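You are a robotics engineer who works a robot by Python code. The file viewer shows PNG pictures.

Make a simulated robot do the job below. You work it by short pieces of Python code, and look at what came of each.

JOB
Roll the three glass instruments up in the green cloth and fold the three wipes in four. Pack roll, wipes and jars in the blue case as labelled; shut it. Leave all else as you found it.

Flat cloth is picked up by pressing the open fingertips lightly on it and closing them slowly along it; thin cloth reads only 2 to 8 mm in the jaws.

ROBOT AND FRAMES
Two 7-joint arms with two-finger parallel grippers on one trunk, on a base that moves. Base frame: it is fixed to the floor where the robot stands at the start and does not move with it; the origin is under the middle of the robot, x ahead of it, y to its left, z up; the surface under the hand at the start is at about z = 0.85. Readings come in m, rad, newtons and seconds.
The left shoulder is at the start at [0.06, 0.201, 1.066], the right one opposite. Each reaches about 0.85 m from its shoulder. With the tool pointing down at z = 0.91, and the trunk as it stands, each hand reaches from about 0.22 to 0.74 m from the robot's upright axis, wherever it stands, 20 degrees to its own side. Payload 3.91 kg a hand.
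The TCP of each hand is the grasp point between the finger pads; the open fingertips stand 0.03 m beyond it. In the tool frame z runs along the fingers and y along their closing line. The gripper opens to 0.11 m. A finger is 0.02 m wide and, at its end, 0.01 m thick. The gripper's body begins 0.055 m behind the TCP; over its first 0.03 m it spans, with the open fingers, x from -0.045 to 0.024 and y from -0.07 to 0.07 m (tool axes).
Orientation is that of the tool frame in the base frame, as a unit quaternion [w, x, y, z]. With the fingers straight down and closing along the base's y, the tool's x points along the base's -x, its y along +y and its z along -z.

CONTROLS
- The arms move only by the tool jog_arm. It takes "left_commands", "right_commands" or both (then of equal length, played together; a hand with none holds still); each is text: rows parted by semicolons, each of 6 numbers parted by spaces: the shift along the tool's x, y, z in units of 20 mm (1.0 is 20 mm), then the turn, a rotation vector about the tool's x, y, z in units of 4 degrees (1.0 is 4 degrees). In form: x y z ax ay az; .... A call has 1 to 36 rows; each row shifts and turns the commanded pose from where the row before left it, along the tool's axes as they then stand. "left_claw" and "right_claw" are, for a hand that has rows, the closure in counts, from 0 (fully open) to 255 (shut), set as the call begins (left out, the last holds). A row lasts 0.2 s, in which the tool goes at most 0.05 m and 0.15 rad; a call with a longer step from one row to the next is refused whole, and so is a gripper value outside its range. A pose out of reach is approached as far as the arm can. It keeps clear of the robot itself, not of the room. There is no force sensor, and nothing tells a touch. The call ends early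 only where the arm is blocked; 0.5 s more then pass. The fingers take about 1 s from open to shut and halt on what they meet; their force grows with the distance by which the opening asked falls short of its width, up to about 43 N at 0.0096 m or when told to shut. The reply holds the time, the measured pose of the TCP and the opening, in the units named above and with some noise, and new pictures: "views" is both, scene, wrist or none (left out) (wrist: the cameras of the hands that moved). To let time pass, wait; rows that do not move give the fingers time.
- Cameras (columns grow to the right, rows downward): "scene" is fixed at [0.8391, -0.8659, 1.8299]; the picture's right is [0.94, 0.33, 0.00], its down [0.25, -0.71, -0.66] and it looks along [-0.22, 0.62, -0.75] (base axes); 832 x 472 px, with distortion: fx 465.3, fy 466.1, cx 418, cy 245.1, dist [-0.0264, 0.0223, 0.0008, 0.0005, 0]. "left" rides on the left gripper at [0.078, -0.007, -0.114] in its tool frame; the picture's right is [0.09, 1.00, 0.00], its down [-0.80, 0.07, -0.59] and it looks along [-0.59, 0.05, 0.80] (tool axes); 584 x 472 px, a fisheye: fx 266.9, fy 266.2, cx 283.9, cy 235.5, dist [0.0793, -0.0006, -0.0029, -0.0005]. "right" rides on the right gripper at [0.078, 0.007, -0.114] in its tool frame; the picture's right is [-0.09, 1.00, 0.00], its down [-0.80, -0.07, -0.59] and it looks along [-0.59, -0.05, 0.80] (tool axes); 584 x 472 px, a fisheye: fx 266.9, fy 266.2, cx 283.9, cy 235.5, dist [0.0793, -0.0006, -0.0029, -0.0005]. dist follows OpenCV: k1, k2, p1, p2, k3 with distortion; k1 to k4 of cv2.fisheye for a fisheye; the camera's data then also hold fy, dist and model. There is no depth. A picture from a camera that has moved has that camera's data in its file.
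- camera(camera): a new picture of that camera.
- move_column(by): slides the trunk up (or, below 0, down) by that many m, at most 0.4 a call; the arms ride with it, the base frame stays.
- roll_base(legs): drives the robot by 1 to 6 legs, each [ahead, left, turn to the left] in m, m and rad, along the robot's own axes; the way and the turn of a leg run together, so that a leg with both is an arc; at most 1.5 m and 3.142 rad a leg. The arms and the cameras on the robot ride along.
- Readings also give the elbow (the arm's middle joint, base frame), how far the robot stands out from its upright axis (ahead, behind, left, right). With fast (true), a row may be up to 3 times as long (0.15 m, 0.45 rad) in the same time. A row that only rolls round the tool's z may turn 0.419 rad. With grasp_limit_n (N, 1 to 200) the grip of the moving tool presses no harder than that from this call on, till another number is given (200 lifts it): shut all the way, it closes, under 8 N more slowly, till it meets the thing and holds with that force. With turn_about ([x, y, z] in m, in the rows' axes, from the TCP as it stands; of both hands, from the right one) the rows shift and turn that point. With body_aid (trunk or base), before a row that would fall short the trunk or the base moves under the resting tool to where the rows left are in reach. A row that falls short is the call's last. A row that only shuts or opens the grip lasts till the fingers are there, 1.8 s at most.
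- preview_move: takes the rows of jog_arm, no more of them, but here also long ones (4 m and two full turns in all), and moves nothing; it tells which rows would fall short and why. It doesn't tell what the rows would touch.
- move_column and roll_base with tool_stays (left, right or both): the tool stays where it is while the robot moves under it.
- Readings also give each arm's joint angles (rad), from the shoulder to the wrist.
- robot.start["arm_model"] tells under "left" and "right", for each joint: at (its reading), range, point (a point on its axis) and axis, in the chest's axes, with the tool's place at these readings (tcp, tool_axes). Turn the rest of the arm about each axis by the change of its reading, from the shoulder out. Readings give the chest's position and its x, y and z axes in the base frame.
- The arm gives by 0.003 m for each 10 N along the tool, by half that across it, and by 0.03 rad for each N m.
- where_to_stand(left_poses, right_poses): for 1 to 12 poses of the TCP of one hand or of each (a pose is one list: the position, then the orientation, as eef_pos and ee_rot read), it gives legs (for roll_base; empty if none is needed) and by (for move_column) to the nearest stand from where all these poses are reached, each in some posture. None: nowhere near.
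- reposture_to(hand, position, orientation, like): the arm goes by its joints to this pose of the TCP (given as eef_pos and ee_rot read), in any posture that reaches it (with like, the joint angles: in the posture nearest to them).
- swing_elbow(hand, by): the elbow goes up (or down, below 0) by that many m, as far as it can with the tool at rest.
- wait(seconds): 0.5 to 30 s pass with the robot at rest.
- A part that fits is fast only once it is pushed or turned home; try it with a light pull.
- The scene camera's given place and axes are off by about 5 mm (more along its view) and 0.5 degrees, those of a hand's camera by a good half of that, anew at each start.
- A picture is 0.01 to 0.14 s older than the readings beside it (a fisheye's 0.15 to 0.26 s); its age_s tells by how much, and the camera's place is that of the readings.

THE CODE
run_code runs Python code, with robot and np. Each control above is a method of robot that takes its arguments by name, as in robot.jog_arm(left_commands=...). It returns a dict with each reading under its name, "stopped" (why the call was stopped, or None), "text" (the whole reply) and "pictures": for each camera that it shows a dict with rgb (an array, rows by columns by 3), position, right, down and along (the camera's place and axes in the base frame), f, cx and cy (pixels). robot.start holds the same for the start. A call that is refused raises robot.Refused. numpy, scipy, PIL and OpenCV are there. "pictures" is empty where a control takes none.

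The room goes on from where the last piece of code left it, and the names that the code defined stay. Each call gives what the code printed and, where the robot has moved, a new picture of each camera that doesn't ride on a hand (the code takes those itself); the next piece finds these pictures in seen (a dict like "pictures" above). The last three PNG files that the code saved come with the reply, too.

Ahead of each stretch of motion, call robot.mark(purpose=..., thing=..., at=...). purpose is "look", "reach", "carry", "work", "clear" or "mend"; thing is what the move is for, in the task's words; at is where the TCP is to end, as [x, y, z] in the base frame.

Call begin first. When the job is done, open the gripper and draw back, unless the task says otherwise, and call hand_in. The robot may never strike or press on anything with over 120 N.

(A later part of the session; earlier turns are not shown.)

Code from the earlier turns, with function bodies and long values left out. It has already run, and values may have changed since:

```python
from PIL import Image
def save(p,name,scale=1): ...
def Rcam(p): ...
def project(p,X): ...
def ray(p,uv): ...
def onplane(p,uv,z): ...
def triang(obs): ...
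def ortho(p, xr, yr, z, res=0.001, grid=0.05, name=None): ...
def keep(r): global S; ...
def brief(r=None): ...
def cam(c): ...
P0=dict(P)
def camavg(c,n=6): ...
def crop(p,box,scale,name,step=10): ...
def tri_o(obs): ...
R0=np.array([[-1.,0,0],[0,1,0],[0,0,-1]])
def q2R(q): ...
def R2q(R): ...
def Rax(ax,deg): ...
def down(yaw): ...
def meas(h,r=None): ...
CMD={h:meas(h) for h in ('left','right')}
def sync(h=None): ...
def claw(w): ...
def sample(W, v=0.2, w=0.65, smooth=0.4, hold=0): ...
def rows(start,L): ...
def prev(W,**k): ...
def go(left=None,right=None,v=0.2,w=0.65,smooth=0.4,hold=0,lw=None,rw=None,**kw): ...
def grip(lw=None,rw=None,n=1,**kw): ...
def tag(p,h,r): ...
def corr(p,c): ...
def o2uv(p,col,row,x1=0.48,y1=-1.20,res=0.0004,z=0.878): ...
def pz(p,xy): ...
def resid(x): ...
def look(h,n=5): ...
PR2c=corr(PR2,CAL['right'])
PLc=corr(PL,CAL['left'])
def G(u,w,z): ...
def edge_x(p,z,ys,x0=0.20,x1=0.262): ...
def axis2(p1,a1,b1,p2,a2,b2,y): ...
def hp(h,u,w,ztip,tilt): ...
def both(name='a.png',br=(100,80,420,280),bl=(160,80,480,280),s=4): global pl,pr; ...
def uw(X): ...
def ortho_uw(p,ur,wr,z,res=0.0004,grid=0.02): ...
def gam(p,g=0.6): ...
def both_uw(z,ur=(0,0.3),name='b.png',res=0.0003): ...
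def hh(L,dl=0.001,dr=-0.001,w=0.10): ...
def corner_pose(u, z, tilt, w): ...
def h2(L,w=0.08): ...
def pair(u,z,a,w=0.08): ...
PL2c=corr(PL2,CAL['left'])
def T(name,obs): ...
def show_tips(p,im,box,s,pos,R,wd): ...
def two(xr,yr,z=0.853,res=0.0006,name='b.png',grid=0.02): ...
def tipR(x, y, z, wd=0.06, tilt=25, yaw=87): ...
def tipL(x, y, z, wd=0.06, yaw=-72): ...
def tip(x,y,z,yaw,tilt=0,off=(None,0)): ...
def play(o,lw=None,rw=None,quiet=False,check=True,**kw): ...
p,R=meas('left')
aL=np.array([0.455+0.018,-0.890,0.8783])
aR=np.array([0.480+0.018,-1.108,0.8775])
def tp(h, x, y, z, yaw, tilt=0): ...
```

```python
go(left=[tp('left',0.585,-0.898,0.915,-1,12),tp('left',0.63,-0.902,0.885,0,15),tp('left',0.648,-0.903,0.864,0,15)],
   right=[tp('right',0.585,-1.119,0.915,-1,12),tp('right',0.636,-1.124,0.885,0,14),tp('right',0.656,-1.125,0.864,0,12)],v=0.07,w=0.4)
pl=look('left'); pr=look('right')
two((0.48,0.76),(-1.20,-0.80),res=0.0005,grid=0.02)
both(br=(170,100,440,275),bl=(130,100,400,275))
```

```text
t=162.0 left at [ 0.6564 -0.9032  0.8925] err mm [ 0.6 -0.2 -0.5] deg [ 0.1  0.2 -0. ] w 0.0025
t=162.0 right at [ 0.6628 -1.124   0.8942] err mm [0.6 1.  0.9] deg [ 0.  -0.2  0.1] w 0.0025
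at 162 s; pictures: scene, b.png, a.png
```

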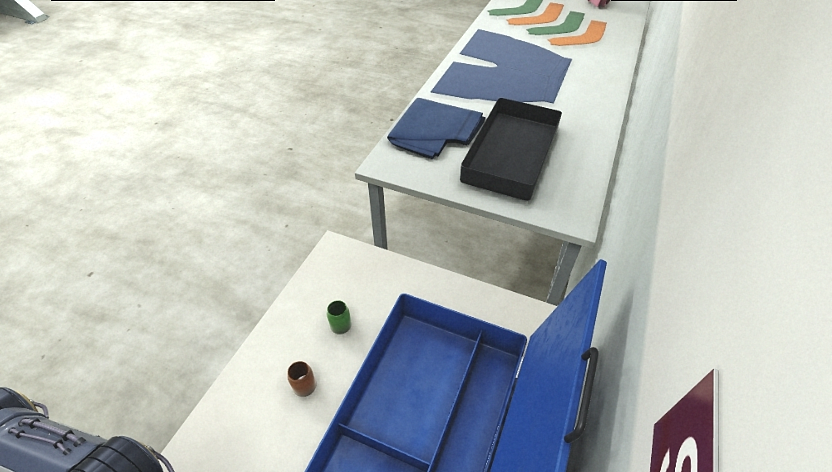

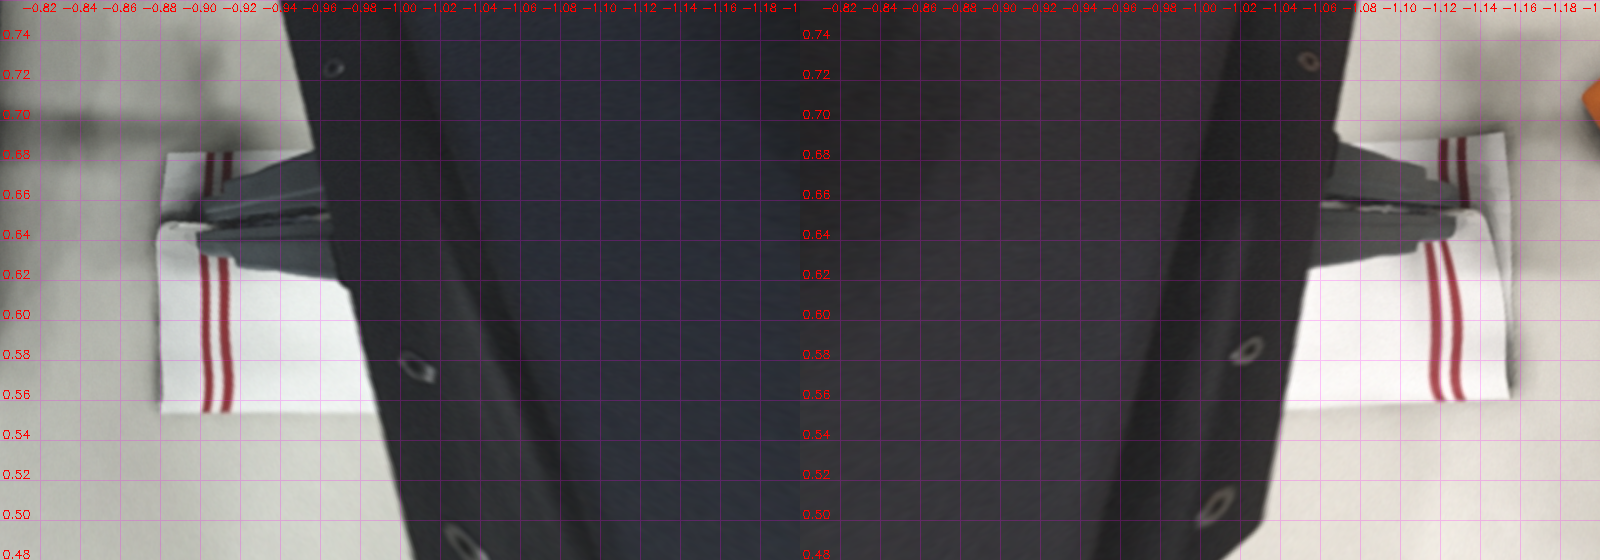

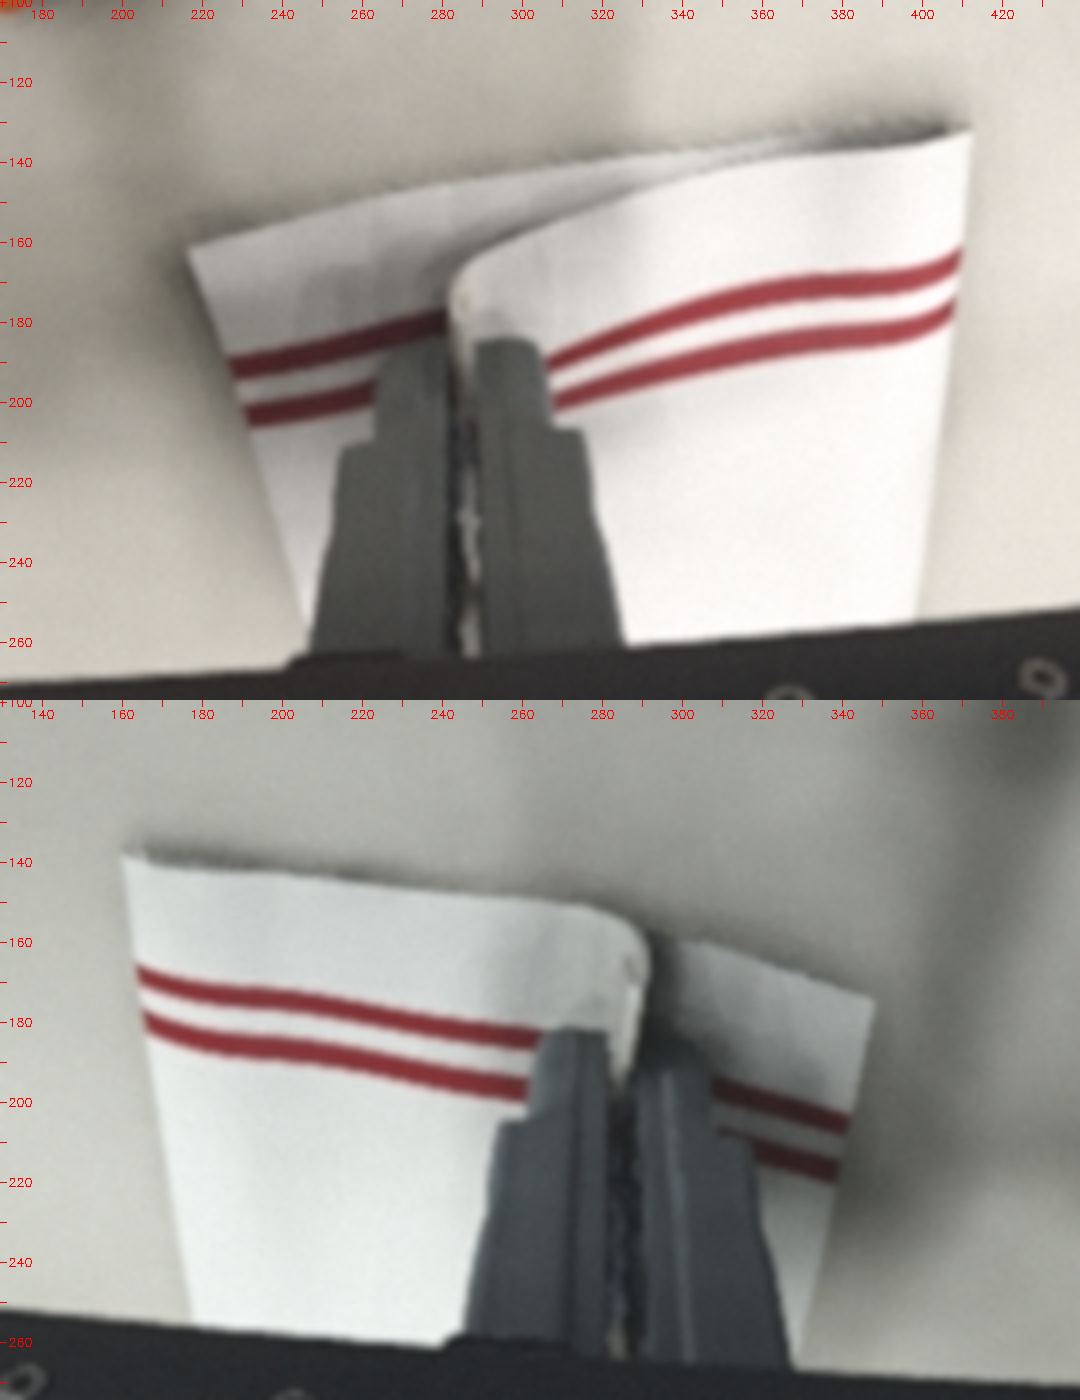

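```python
go(left=[tp('left',0.651,-0.904,0.861,0,6)],right=[tp('right',0.660,-1.126,0.860,0,5)],v=0.02,w=0.4,smooth=0.2,lw=0.018,rw=0.018,quiet=True)
go(left=[tp('left',0.662,-0.904,0.8595,0,-6),tp('left',0.705,-0.904,0.8585,0,-10),tp('left',0.712,-0.904,0.885,0,-10),tp('left',0.67,-0.90,0.94,0,-3)],
   right=[tp('right',0.671,-1.126,0.8585,0,-6),tp('right',0.714,-1.126,0.8575,0,-10),tp('right',0.72,-1.126,0.885,0,-10),tp('right',0.675,-1.13,0.94,0,-3)],v=[0.04,0.05,0.08,0.12],w=0.4,smooth=0.2)
pl=look('left'); pr=look('right')
two((0.48,0.76),(-1.20,-0.80),res=0.0005,grid=0.02)
both(br=(170,80,440,275),bl=(130,80,400,275))
```

```text
t=166.7 left at [ 0.669  -0.9     0.9697] err mm [ 0.6  0.  -0.3] deg [-0.2  0.2 -0. ] w 0.0185
t=166.7 right at [ 0.6731 -1.1296  0.9716] err mm [-0.3  0.4  1.6] deg [-0.1 -0.2 -0. ] w 0.0185
at 167 s; pictures: scene, b.png, a.png
```

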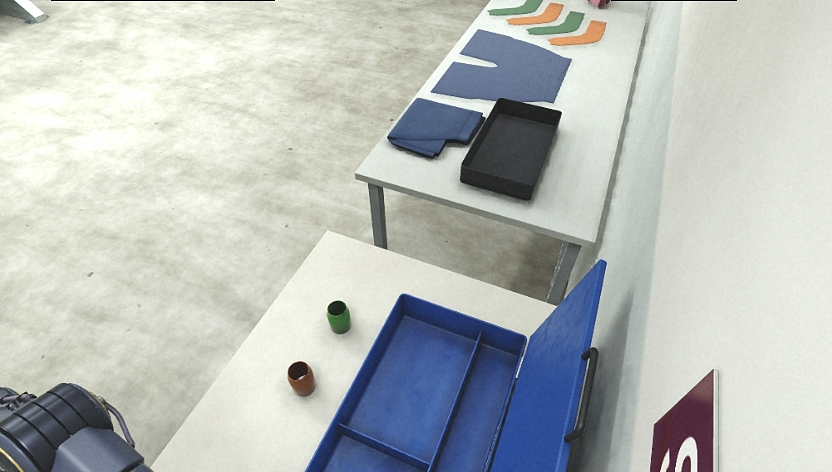

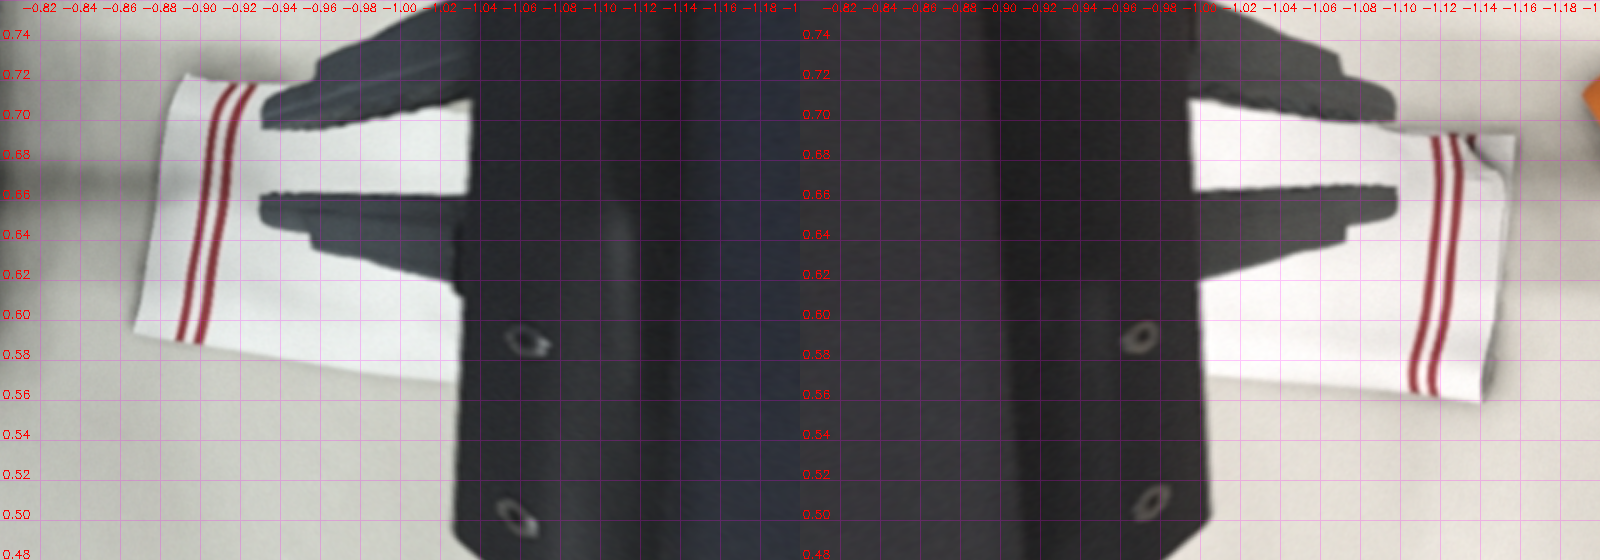

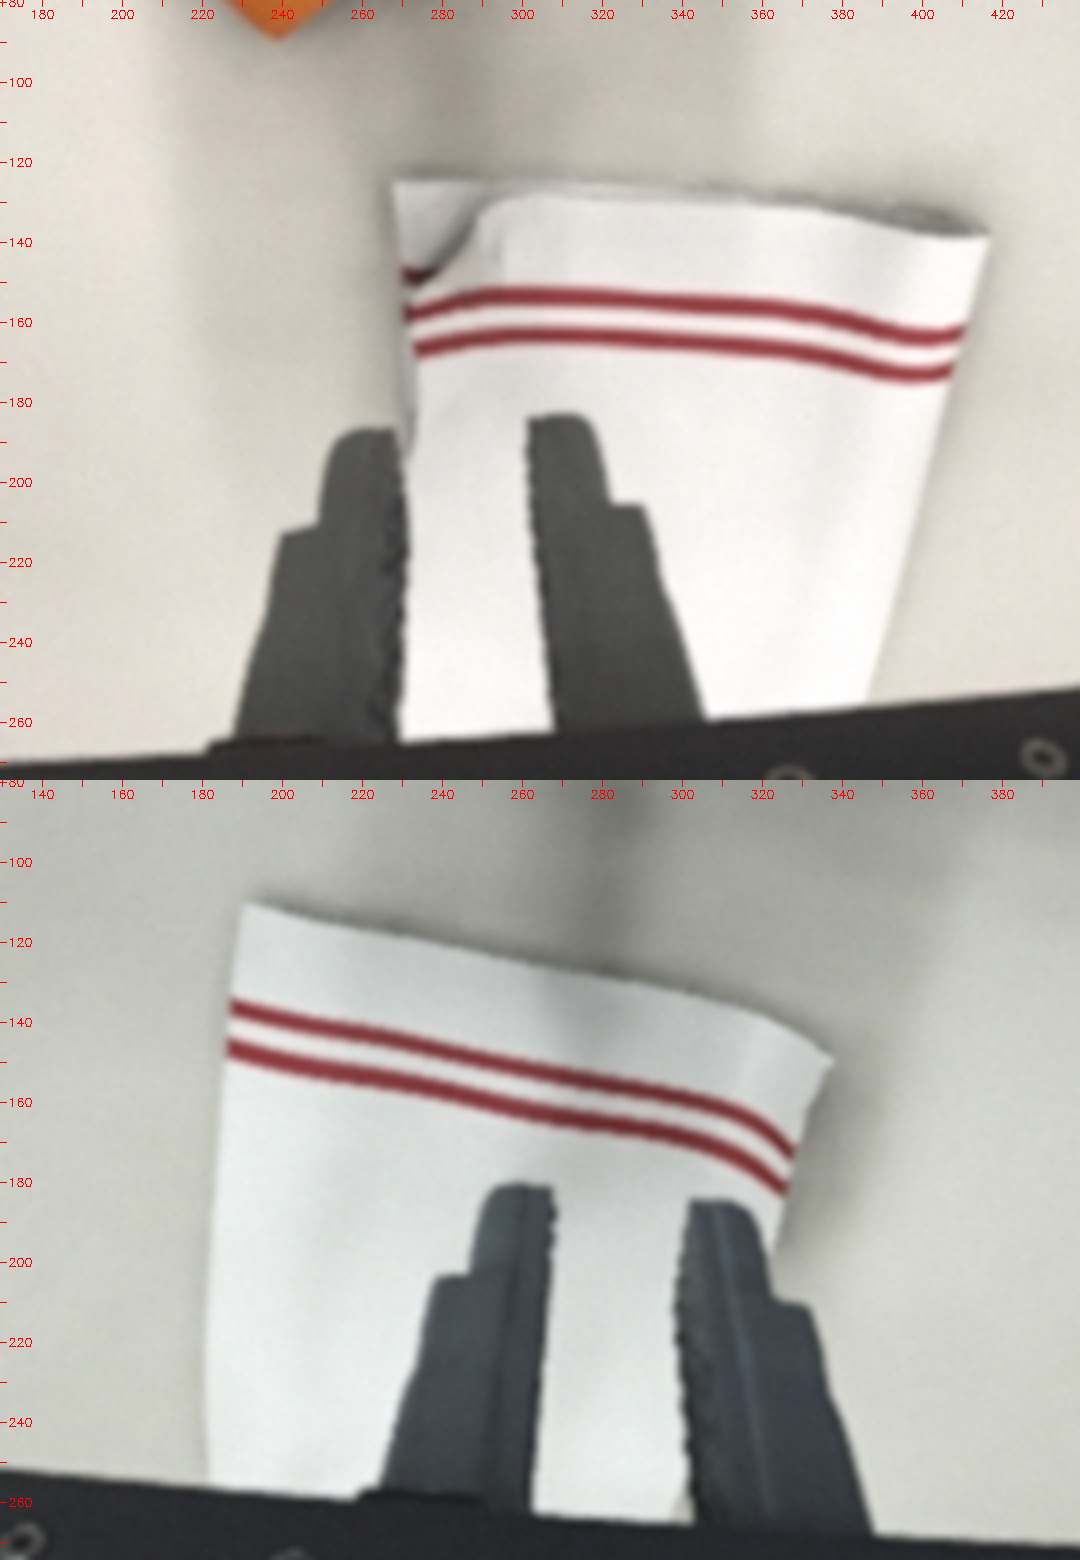

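```python
ax=np.array([np.sin(np.radians(6.4)),np.cos(np.radians(6.4)),0])
c=np.array([0.632,-1.151,0.8798])+0.019*ax
robot.mark(purpose='reach',thing='white wipe (right end of the strip)',at=c.tolist())
go(right=[([0.66,-1.22,1.0],down(80)),([0.62,-1.36,1.04],down(45)),([0.61,-1.38,1.04],down(35))],left=[([0.66,-0.96,0.97],down(-70)),(c+[0,0.03,0.075],down(-18)),(c+[0,0,0.04],down(-6.4))],v=0.2,w=0.7,lw=0.048)
pl=look('left'); pr=look('right')
Image.fromarray(ortho(pl,(0.50,0.76),(-1.22,-0.82),0.854,0.0004,0.02)).save('a.png')
save(pr,'b.png',2); PR9=pr
```

```text
t=170.5 left at [ 0.6356 -1.1317  0.9195] err mm [ 1.5  0.4 -0.3] deg [ 0.1  0.5 -0. ] w 0.0475
t=170.5 right at [ 0.6099 -1.3792  1.0416] err mm [-0.1  0.8  1.6] deg [-0.1 -0.1  0. ] w 0.0185
at 171 s; pictures: scene, a.png, b.png
```

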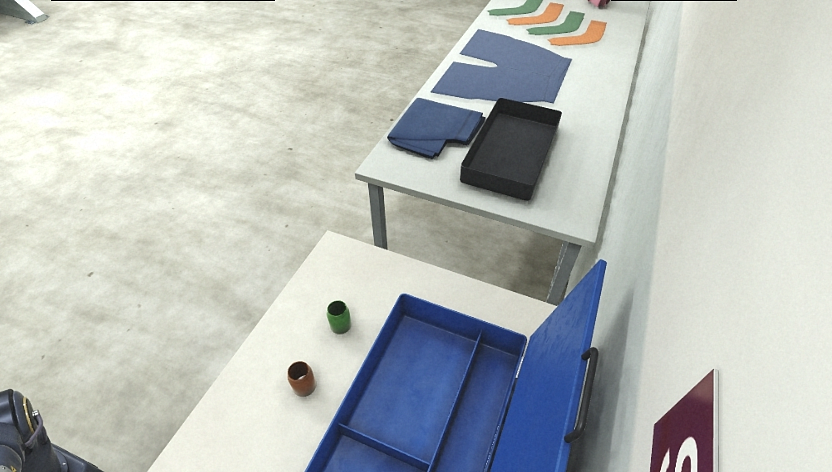

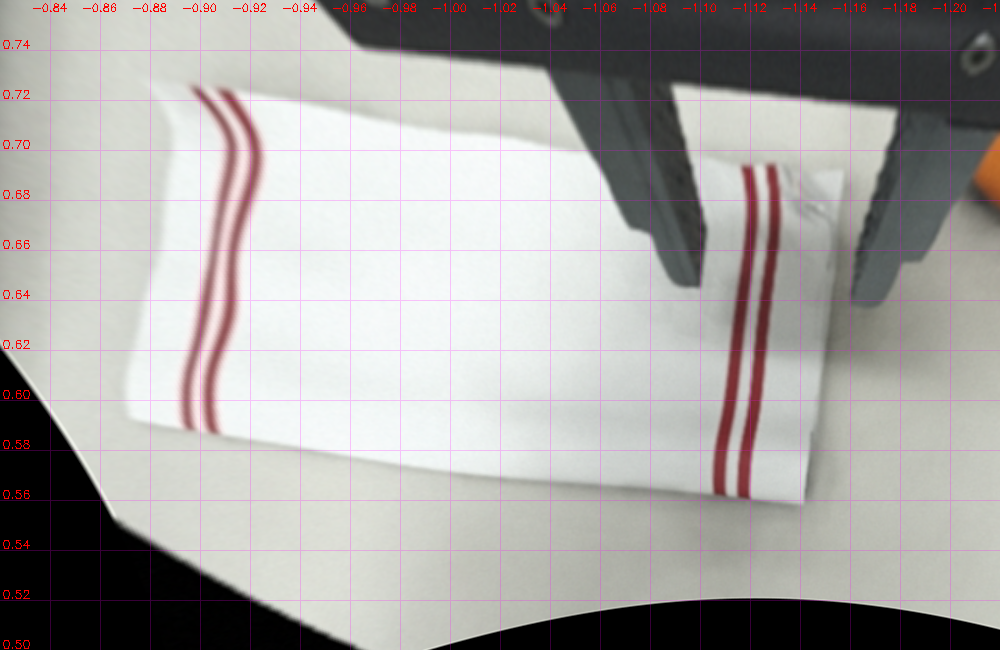

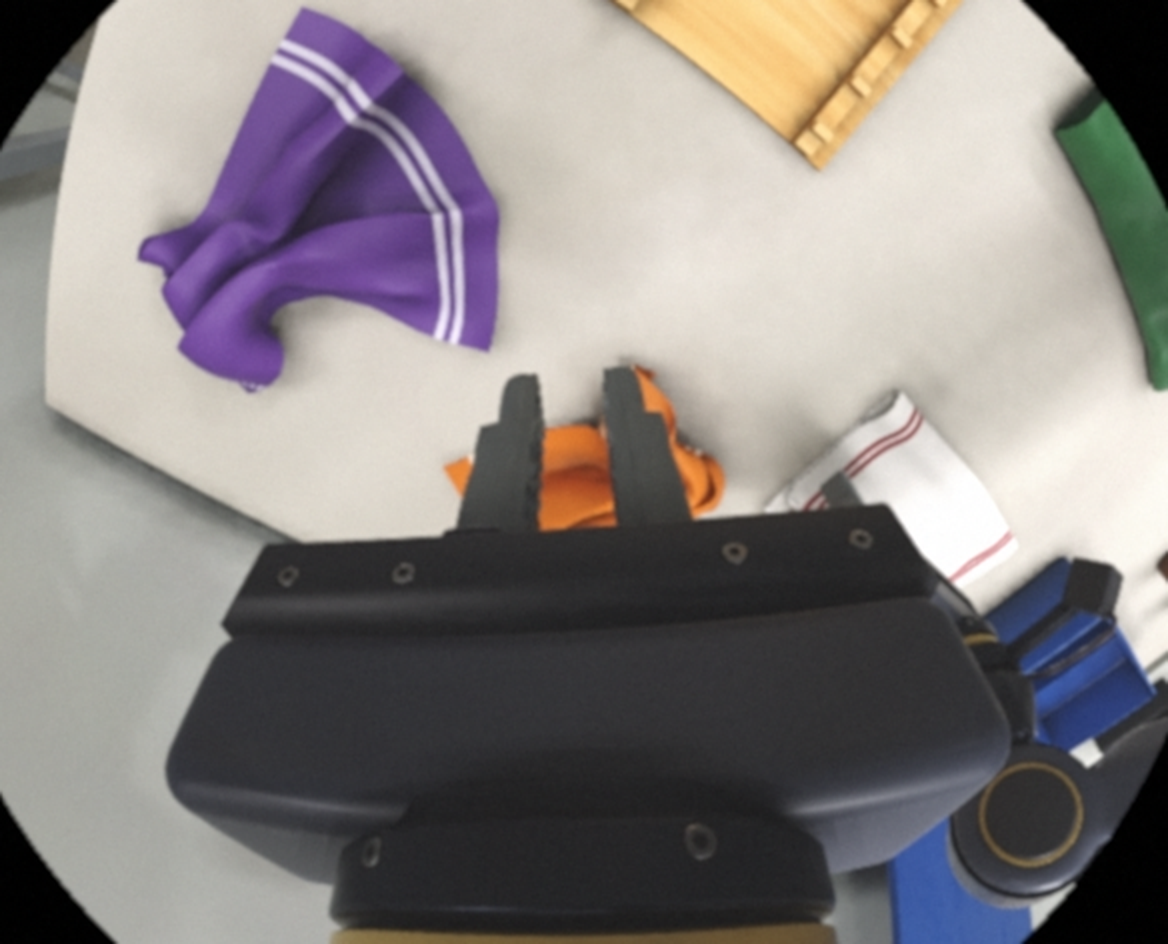

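```python
c=c+[-0.002,0.001,0]
go(left=[(c,None)],v=0.05,smooth=0.2)
robot.mark(purpose='work',thing='white wipe (pinch both layers)',at=c.tolist())
grip(lw=0,grasp_limit_n=7.9)
pl=look('left'); crop(gam(pl,1.4),(200,30,420,275),4,'a.png')
pr=look('right'); crop(gam(pr,1.4),(370,185,520,295),6,'b.png')
```

```text
t=172.1 left at [ 0.6337 -1.131   0.8819] err mm [1.6 0.1 2.1] deg [0.2 0.3 0.4] w 0.0475
t=176.1 left at [ 0.6335 -1.1318  0.8819] err mm [ 1.4 -0.7  2.1] deg [0.2 0.1 0.6] w 0.0075
at 176 s; pictures: scene, a.png, b.png
```

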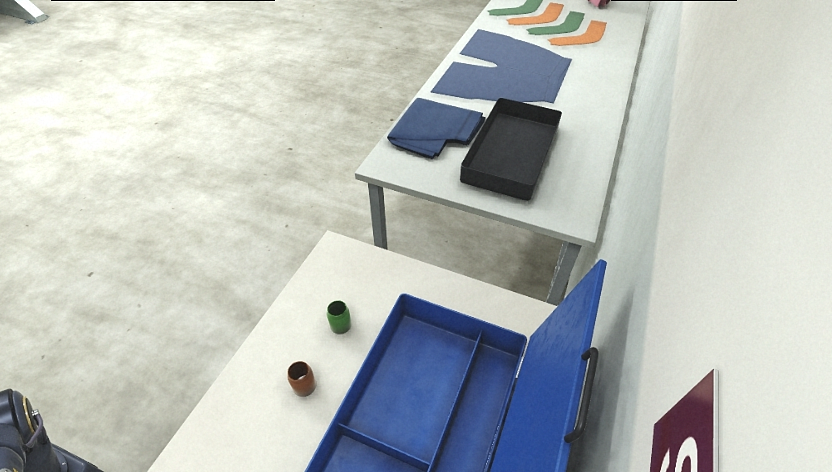

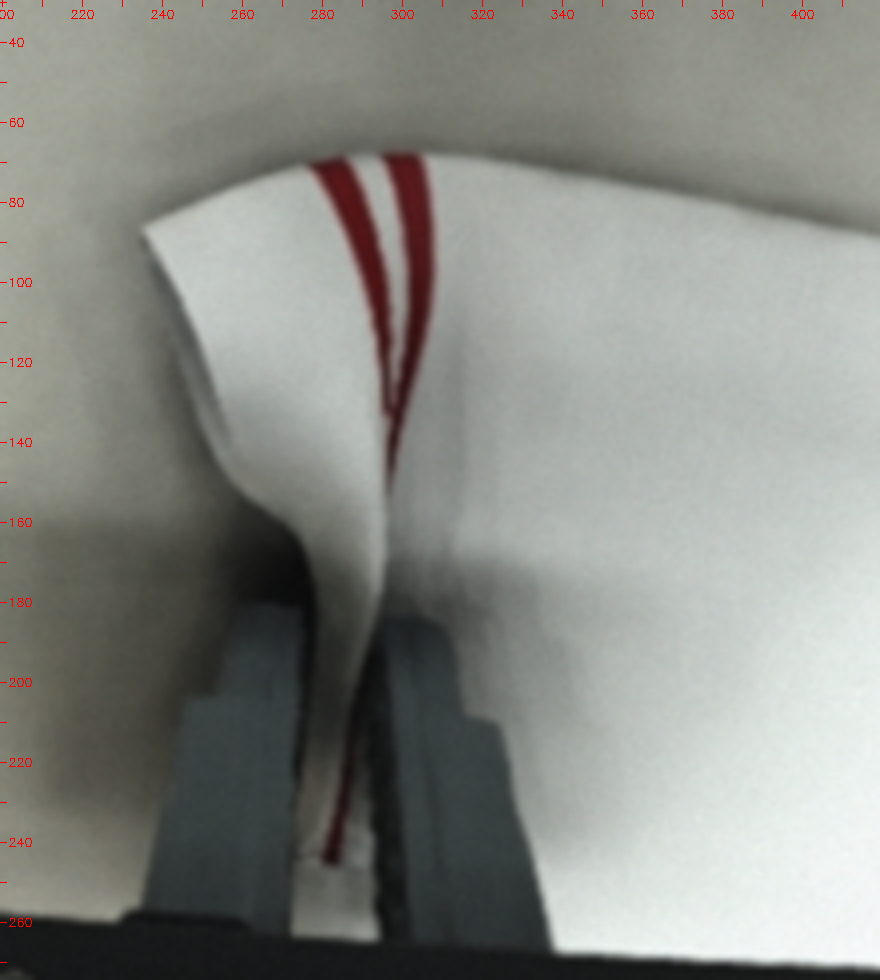

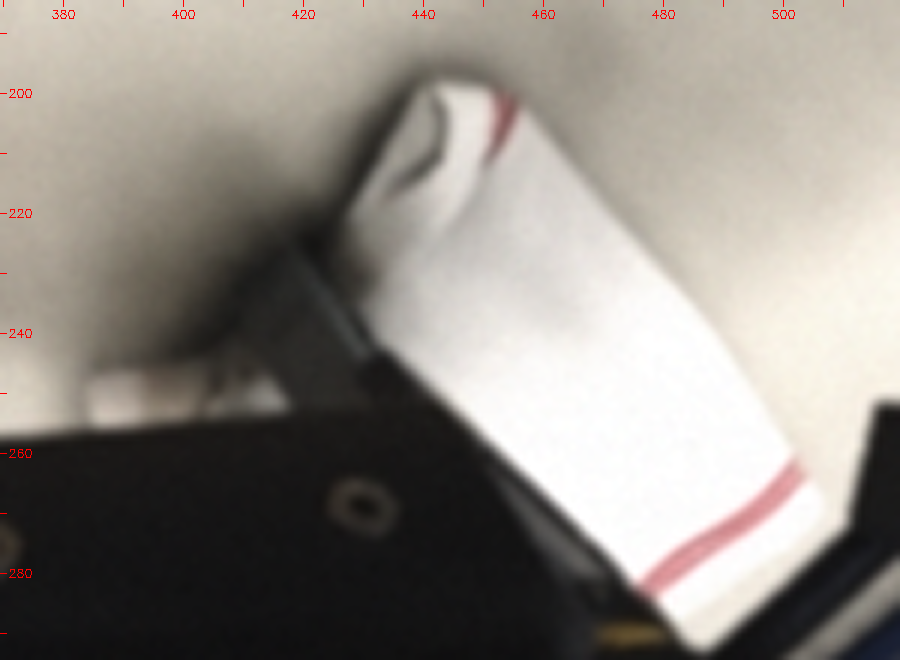

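```python
def tq(x,y,z,yaw,tilt):
    # closing along yaw+90; tilt>0 leans the hand's top toward +y
    R=Rax([0,0,1],yaw)@Rax([1,0,0],-tilt)@R0
    return (np.array([x,y,z])-0.03*R[:,2],R)
def sq(s,z,tilt,c0,yaw):
    a=np.array([-np.sin(np.radians(yaw)),np.cos(np.radians(yaw))]); xy=np.array(c0[:2])+s*a
    return tq(xy[0],xy[1],z,yaw,tilt)
robot.mark(purpose='work',thing='white wipe (second fold)',at=sq(0.18,0.87,15,c,-6.4)[0].tolist())
go(left=[sq(0.002,0.865,0,c,-6.4),sq(0.025,0.91,3,c,-6.4),sq(0.075,0.935,8,c,-6.4)],v=0.07,w=0.4,lw=0,grasp_limit_n=20)
pl=look('left'); pr=look('right')
crop(gam(pl,1.4),(200,30,520,275),3,'a.png'); crop(gam(pr,1.4),(370,165,540,295),6,'b.png')
Image.fromarray(ortho(pl,(0.50,0.76),(-1.22,-0.82),0.854,0.0004,0.02)).save('c.png')
```

```text
t=179.0 left at [ 0.6422 -1.0519  0.9648] err mm [1.3 0.5 0.1] deg [0.2 0.3 0.4] w 0.0063
at 179 s; pictures: scene, a.png, b.png, c.png
```

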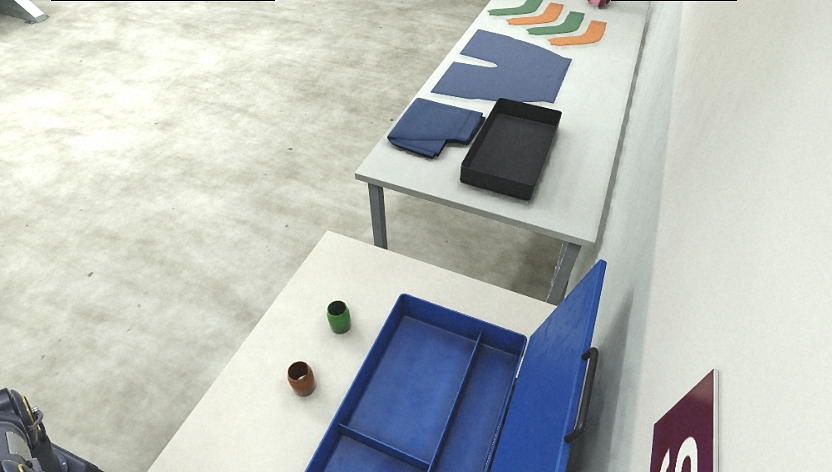

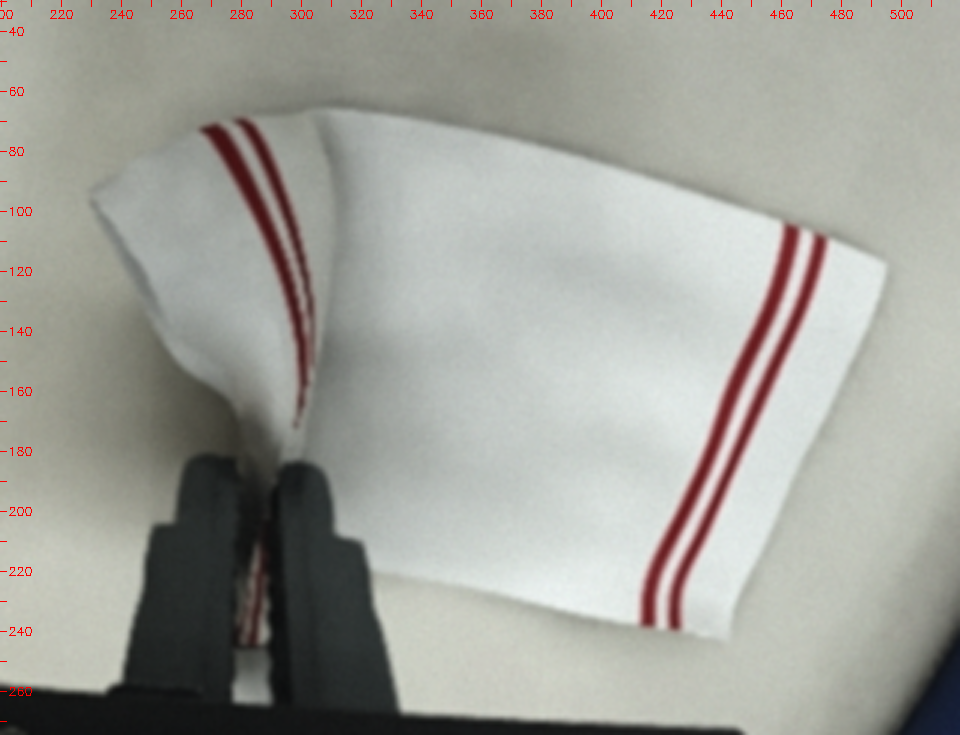

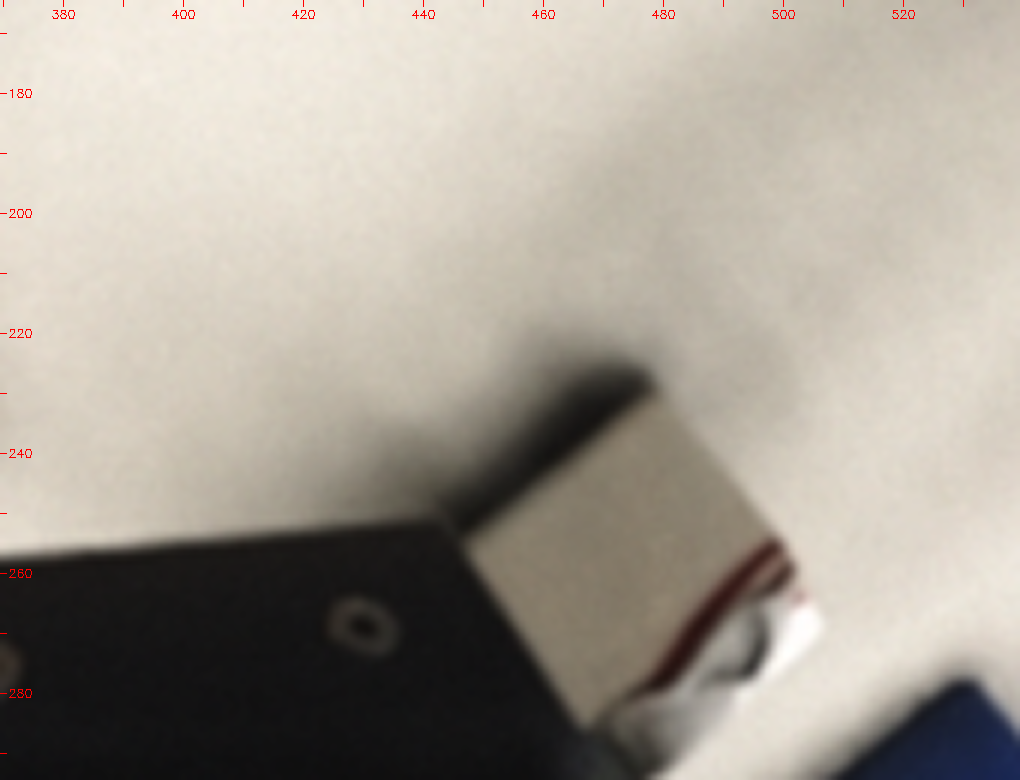

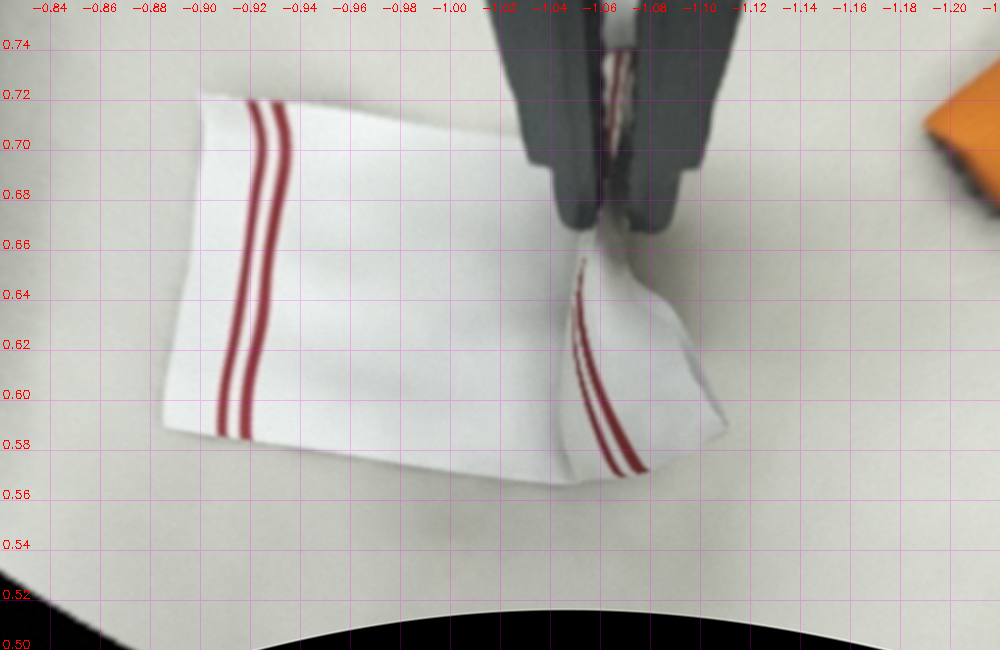

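```python
go(left=[tq(0.647,-1.0,0.925,-6.5,16),tq(0.652,-0.957,0.897,-6.5,24),tq(0.654,-0.938,0.870,-6.5,28)],v=0.07,w=0.4)
pl=look('left')
crop(gam(pl,1.4),(130,30,450,275),3,'a.png')
Image.fromarray(ortho(pl,(0.52,0.76),(-1.10,-0.82),0.858,0.0004,0.02)).save('c.png')
```

```text
t=182.8 left at [ 0.656  -0.9229  0.8961] err mm [ 0.4  1.1 -0.4] deg [0.1 0.2 0.2] w 0.006
at 183 s; pictures: scene, a.png, c.png
```

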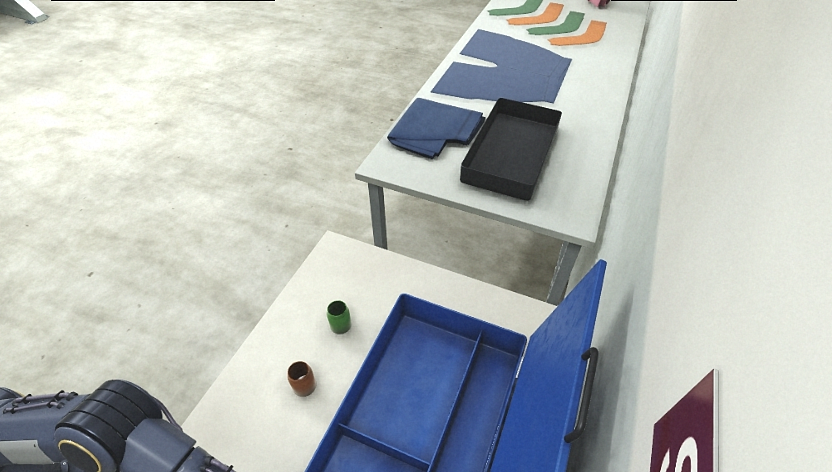

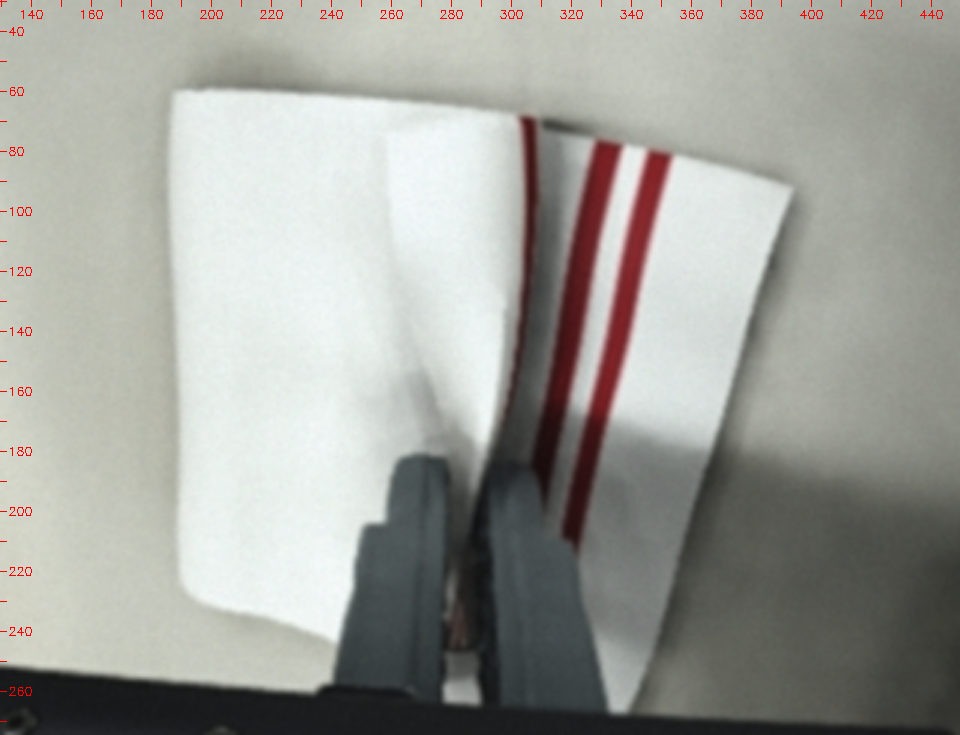

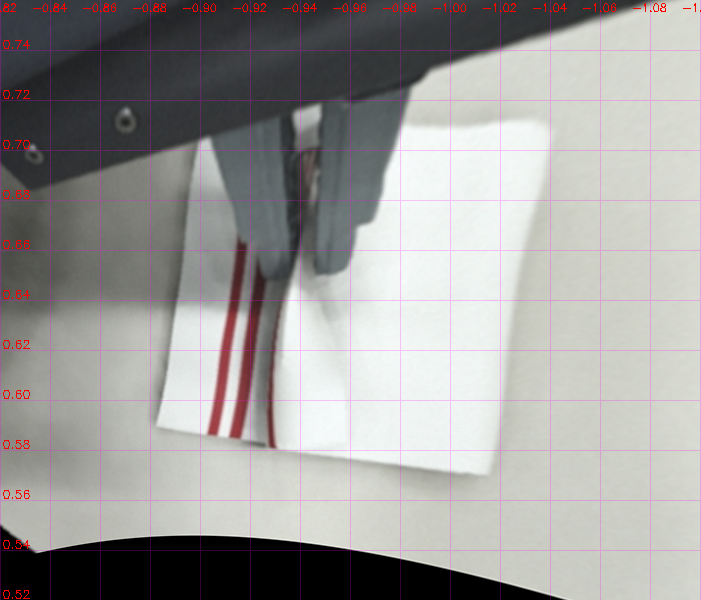

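```python
go(left=[tq(0.654,-0.937,0.868,-6.5,18)],v=0.02,w=0.4,smooth=0.2,lw=0.02,hold=1,quiet=True)
go(left=[tq(0.655,-0.925,0.866,-6.5,0),tq(0.659,-0.895,0.866,-6.5,-8),tq(0.661,-0.878,0.866,-6.5,-10),tq(0.661,-0.876,0.90,-6.5,-10),tq(0.645,-0.95,0.96,-6.5,0)],v=[0.04,0.04,0.04,0.08,0.15],w=0.4,smooth=0.2)
pl=look('left')
crop(gam(pl,1.4),(160,80,420,275),4,'a.png')
Image.fromarray(ortho(pl,(0.52,0.76),(-1.10,-0.82),0.858,0.0004,0.02)).save('c.png')
```

```text
t=187.4 left at [ 0.6453 -0.95    0.9909] err mm [0.3 0.  0.9] deg [0.2 0.1 0.3] w 0.02
at 187 s; pictures: scene, a.png, c.png
```

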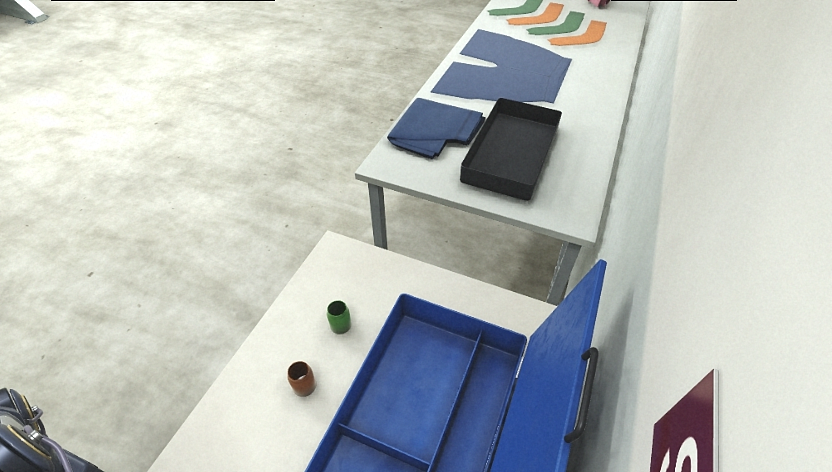

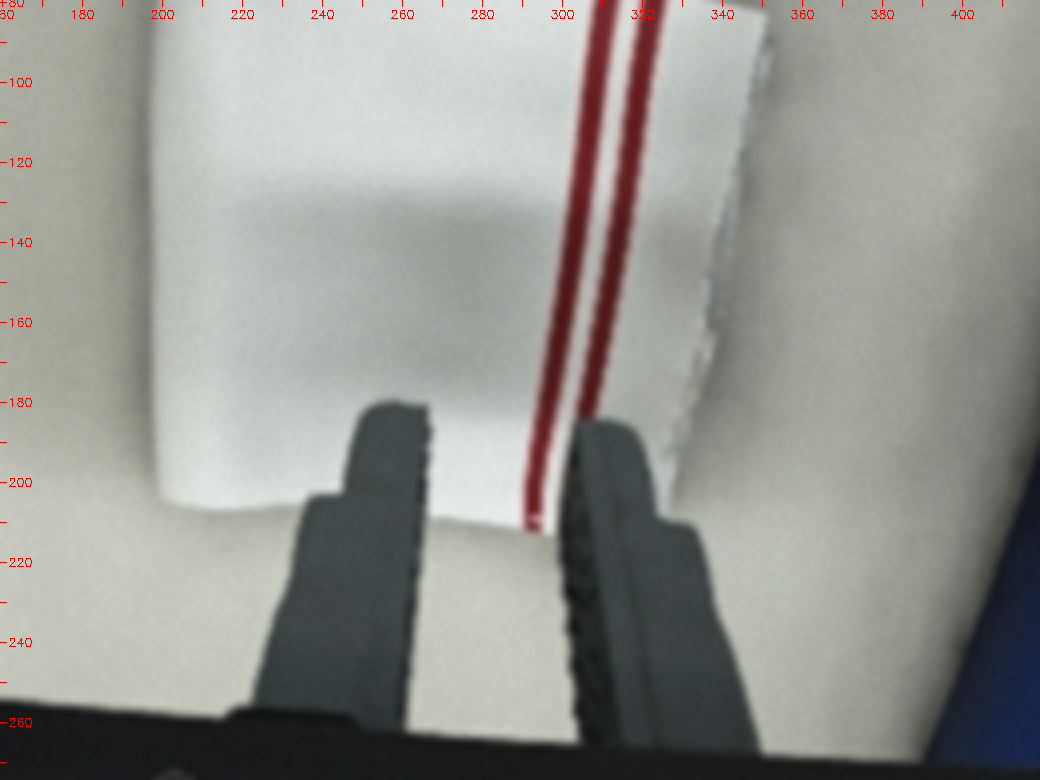

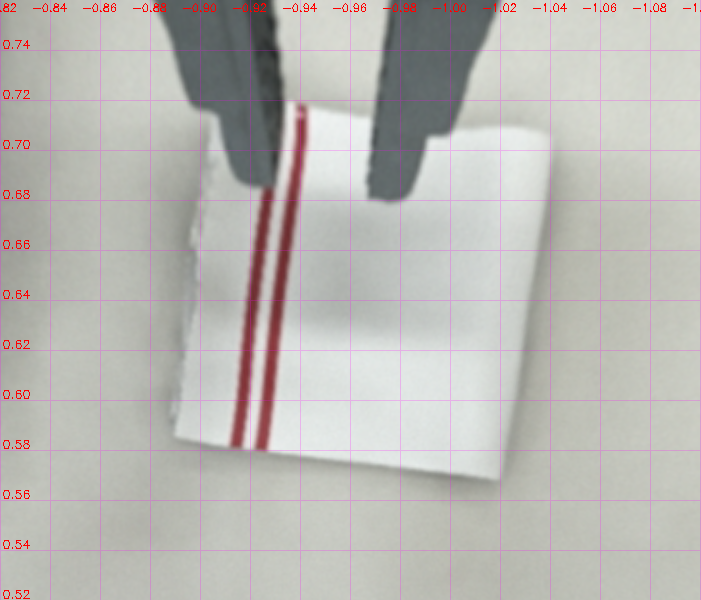

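```python
W1=np.array([0.645,-0.963])
led=T('led',[(PLc,(327,38.3)),(PL2c,(156.5,195))])
print('LED ahead of axis',(led[0]+0.0527)*np.cos(0.039)-(led[1]+1.0376)*np.sin(0.039))
sc=P0['scene']
crop(sc,(160,130,340,270),6,'a.png')
print(onplane(sc,[(315,184)],led[2]))
PL9=pl
Image.fromarray(ortho(PR9,(0.42,0.92),(-1.72,-1.15),0.856,0.0005,0.02)).save('b.png')
```

```text
led [ 0.1262 -0.9855  0.8516] [[0.0, -0.0], [0.1, -0.0]]
LED ahead of axis 0.1767455541689302
[[0.16702552 0.07170845 0.85160109]]
at 187 s; pictures: a.png, b.png
```

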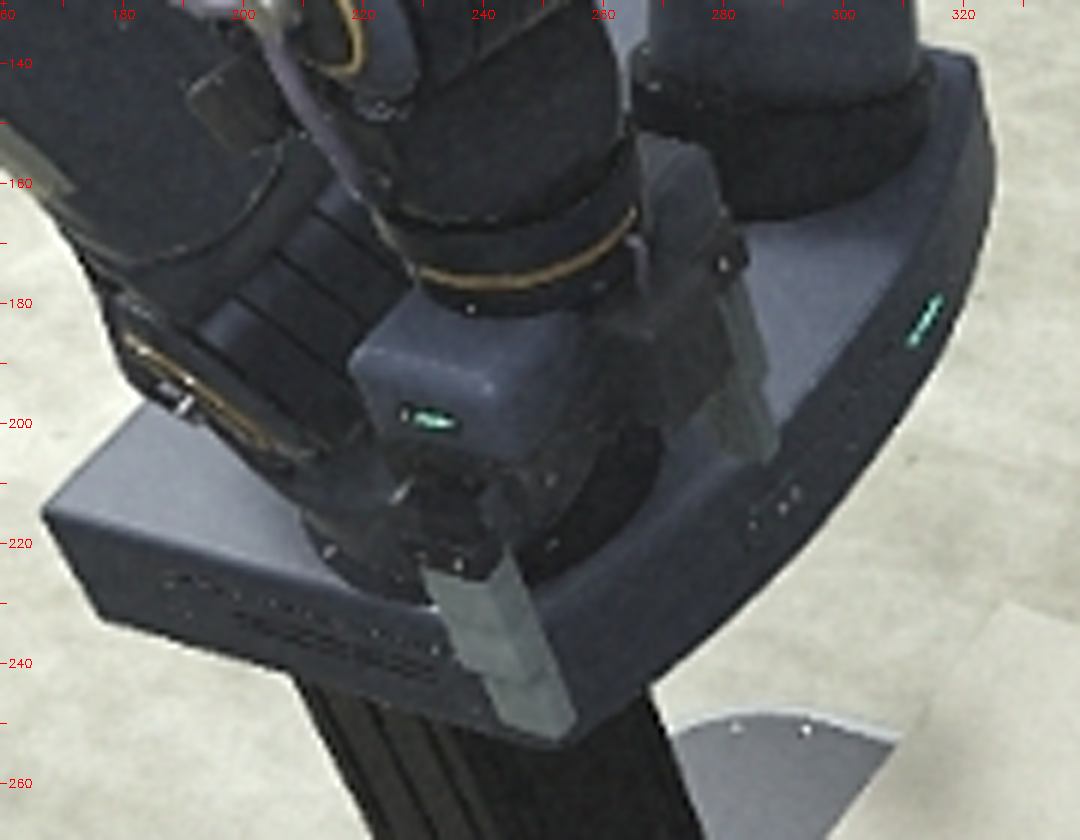

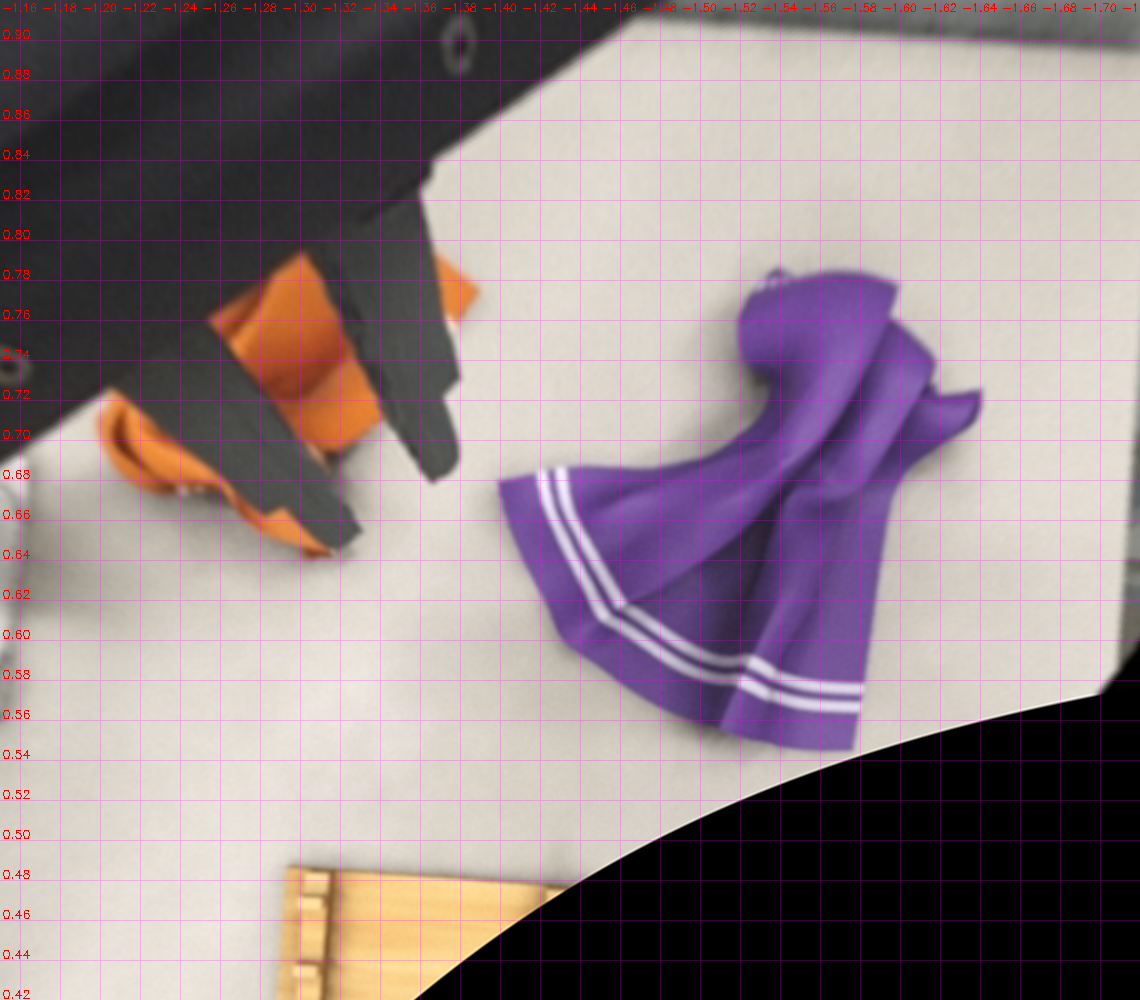

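```python
crop(sc,(195,220,330,360),6,'a.png')
crop(PR2c,(380,80,520,230),6,'b.png')
```

```text
at 187 s; pictures: a.png, b.png
```

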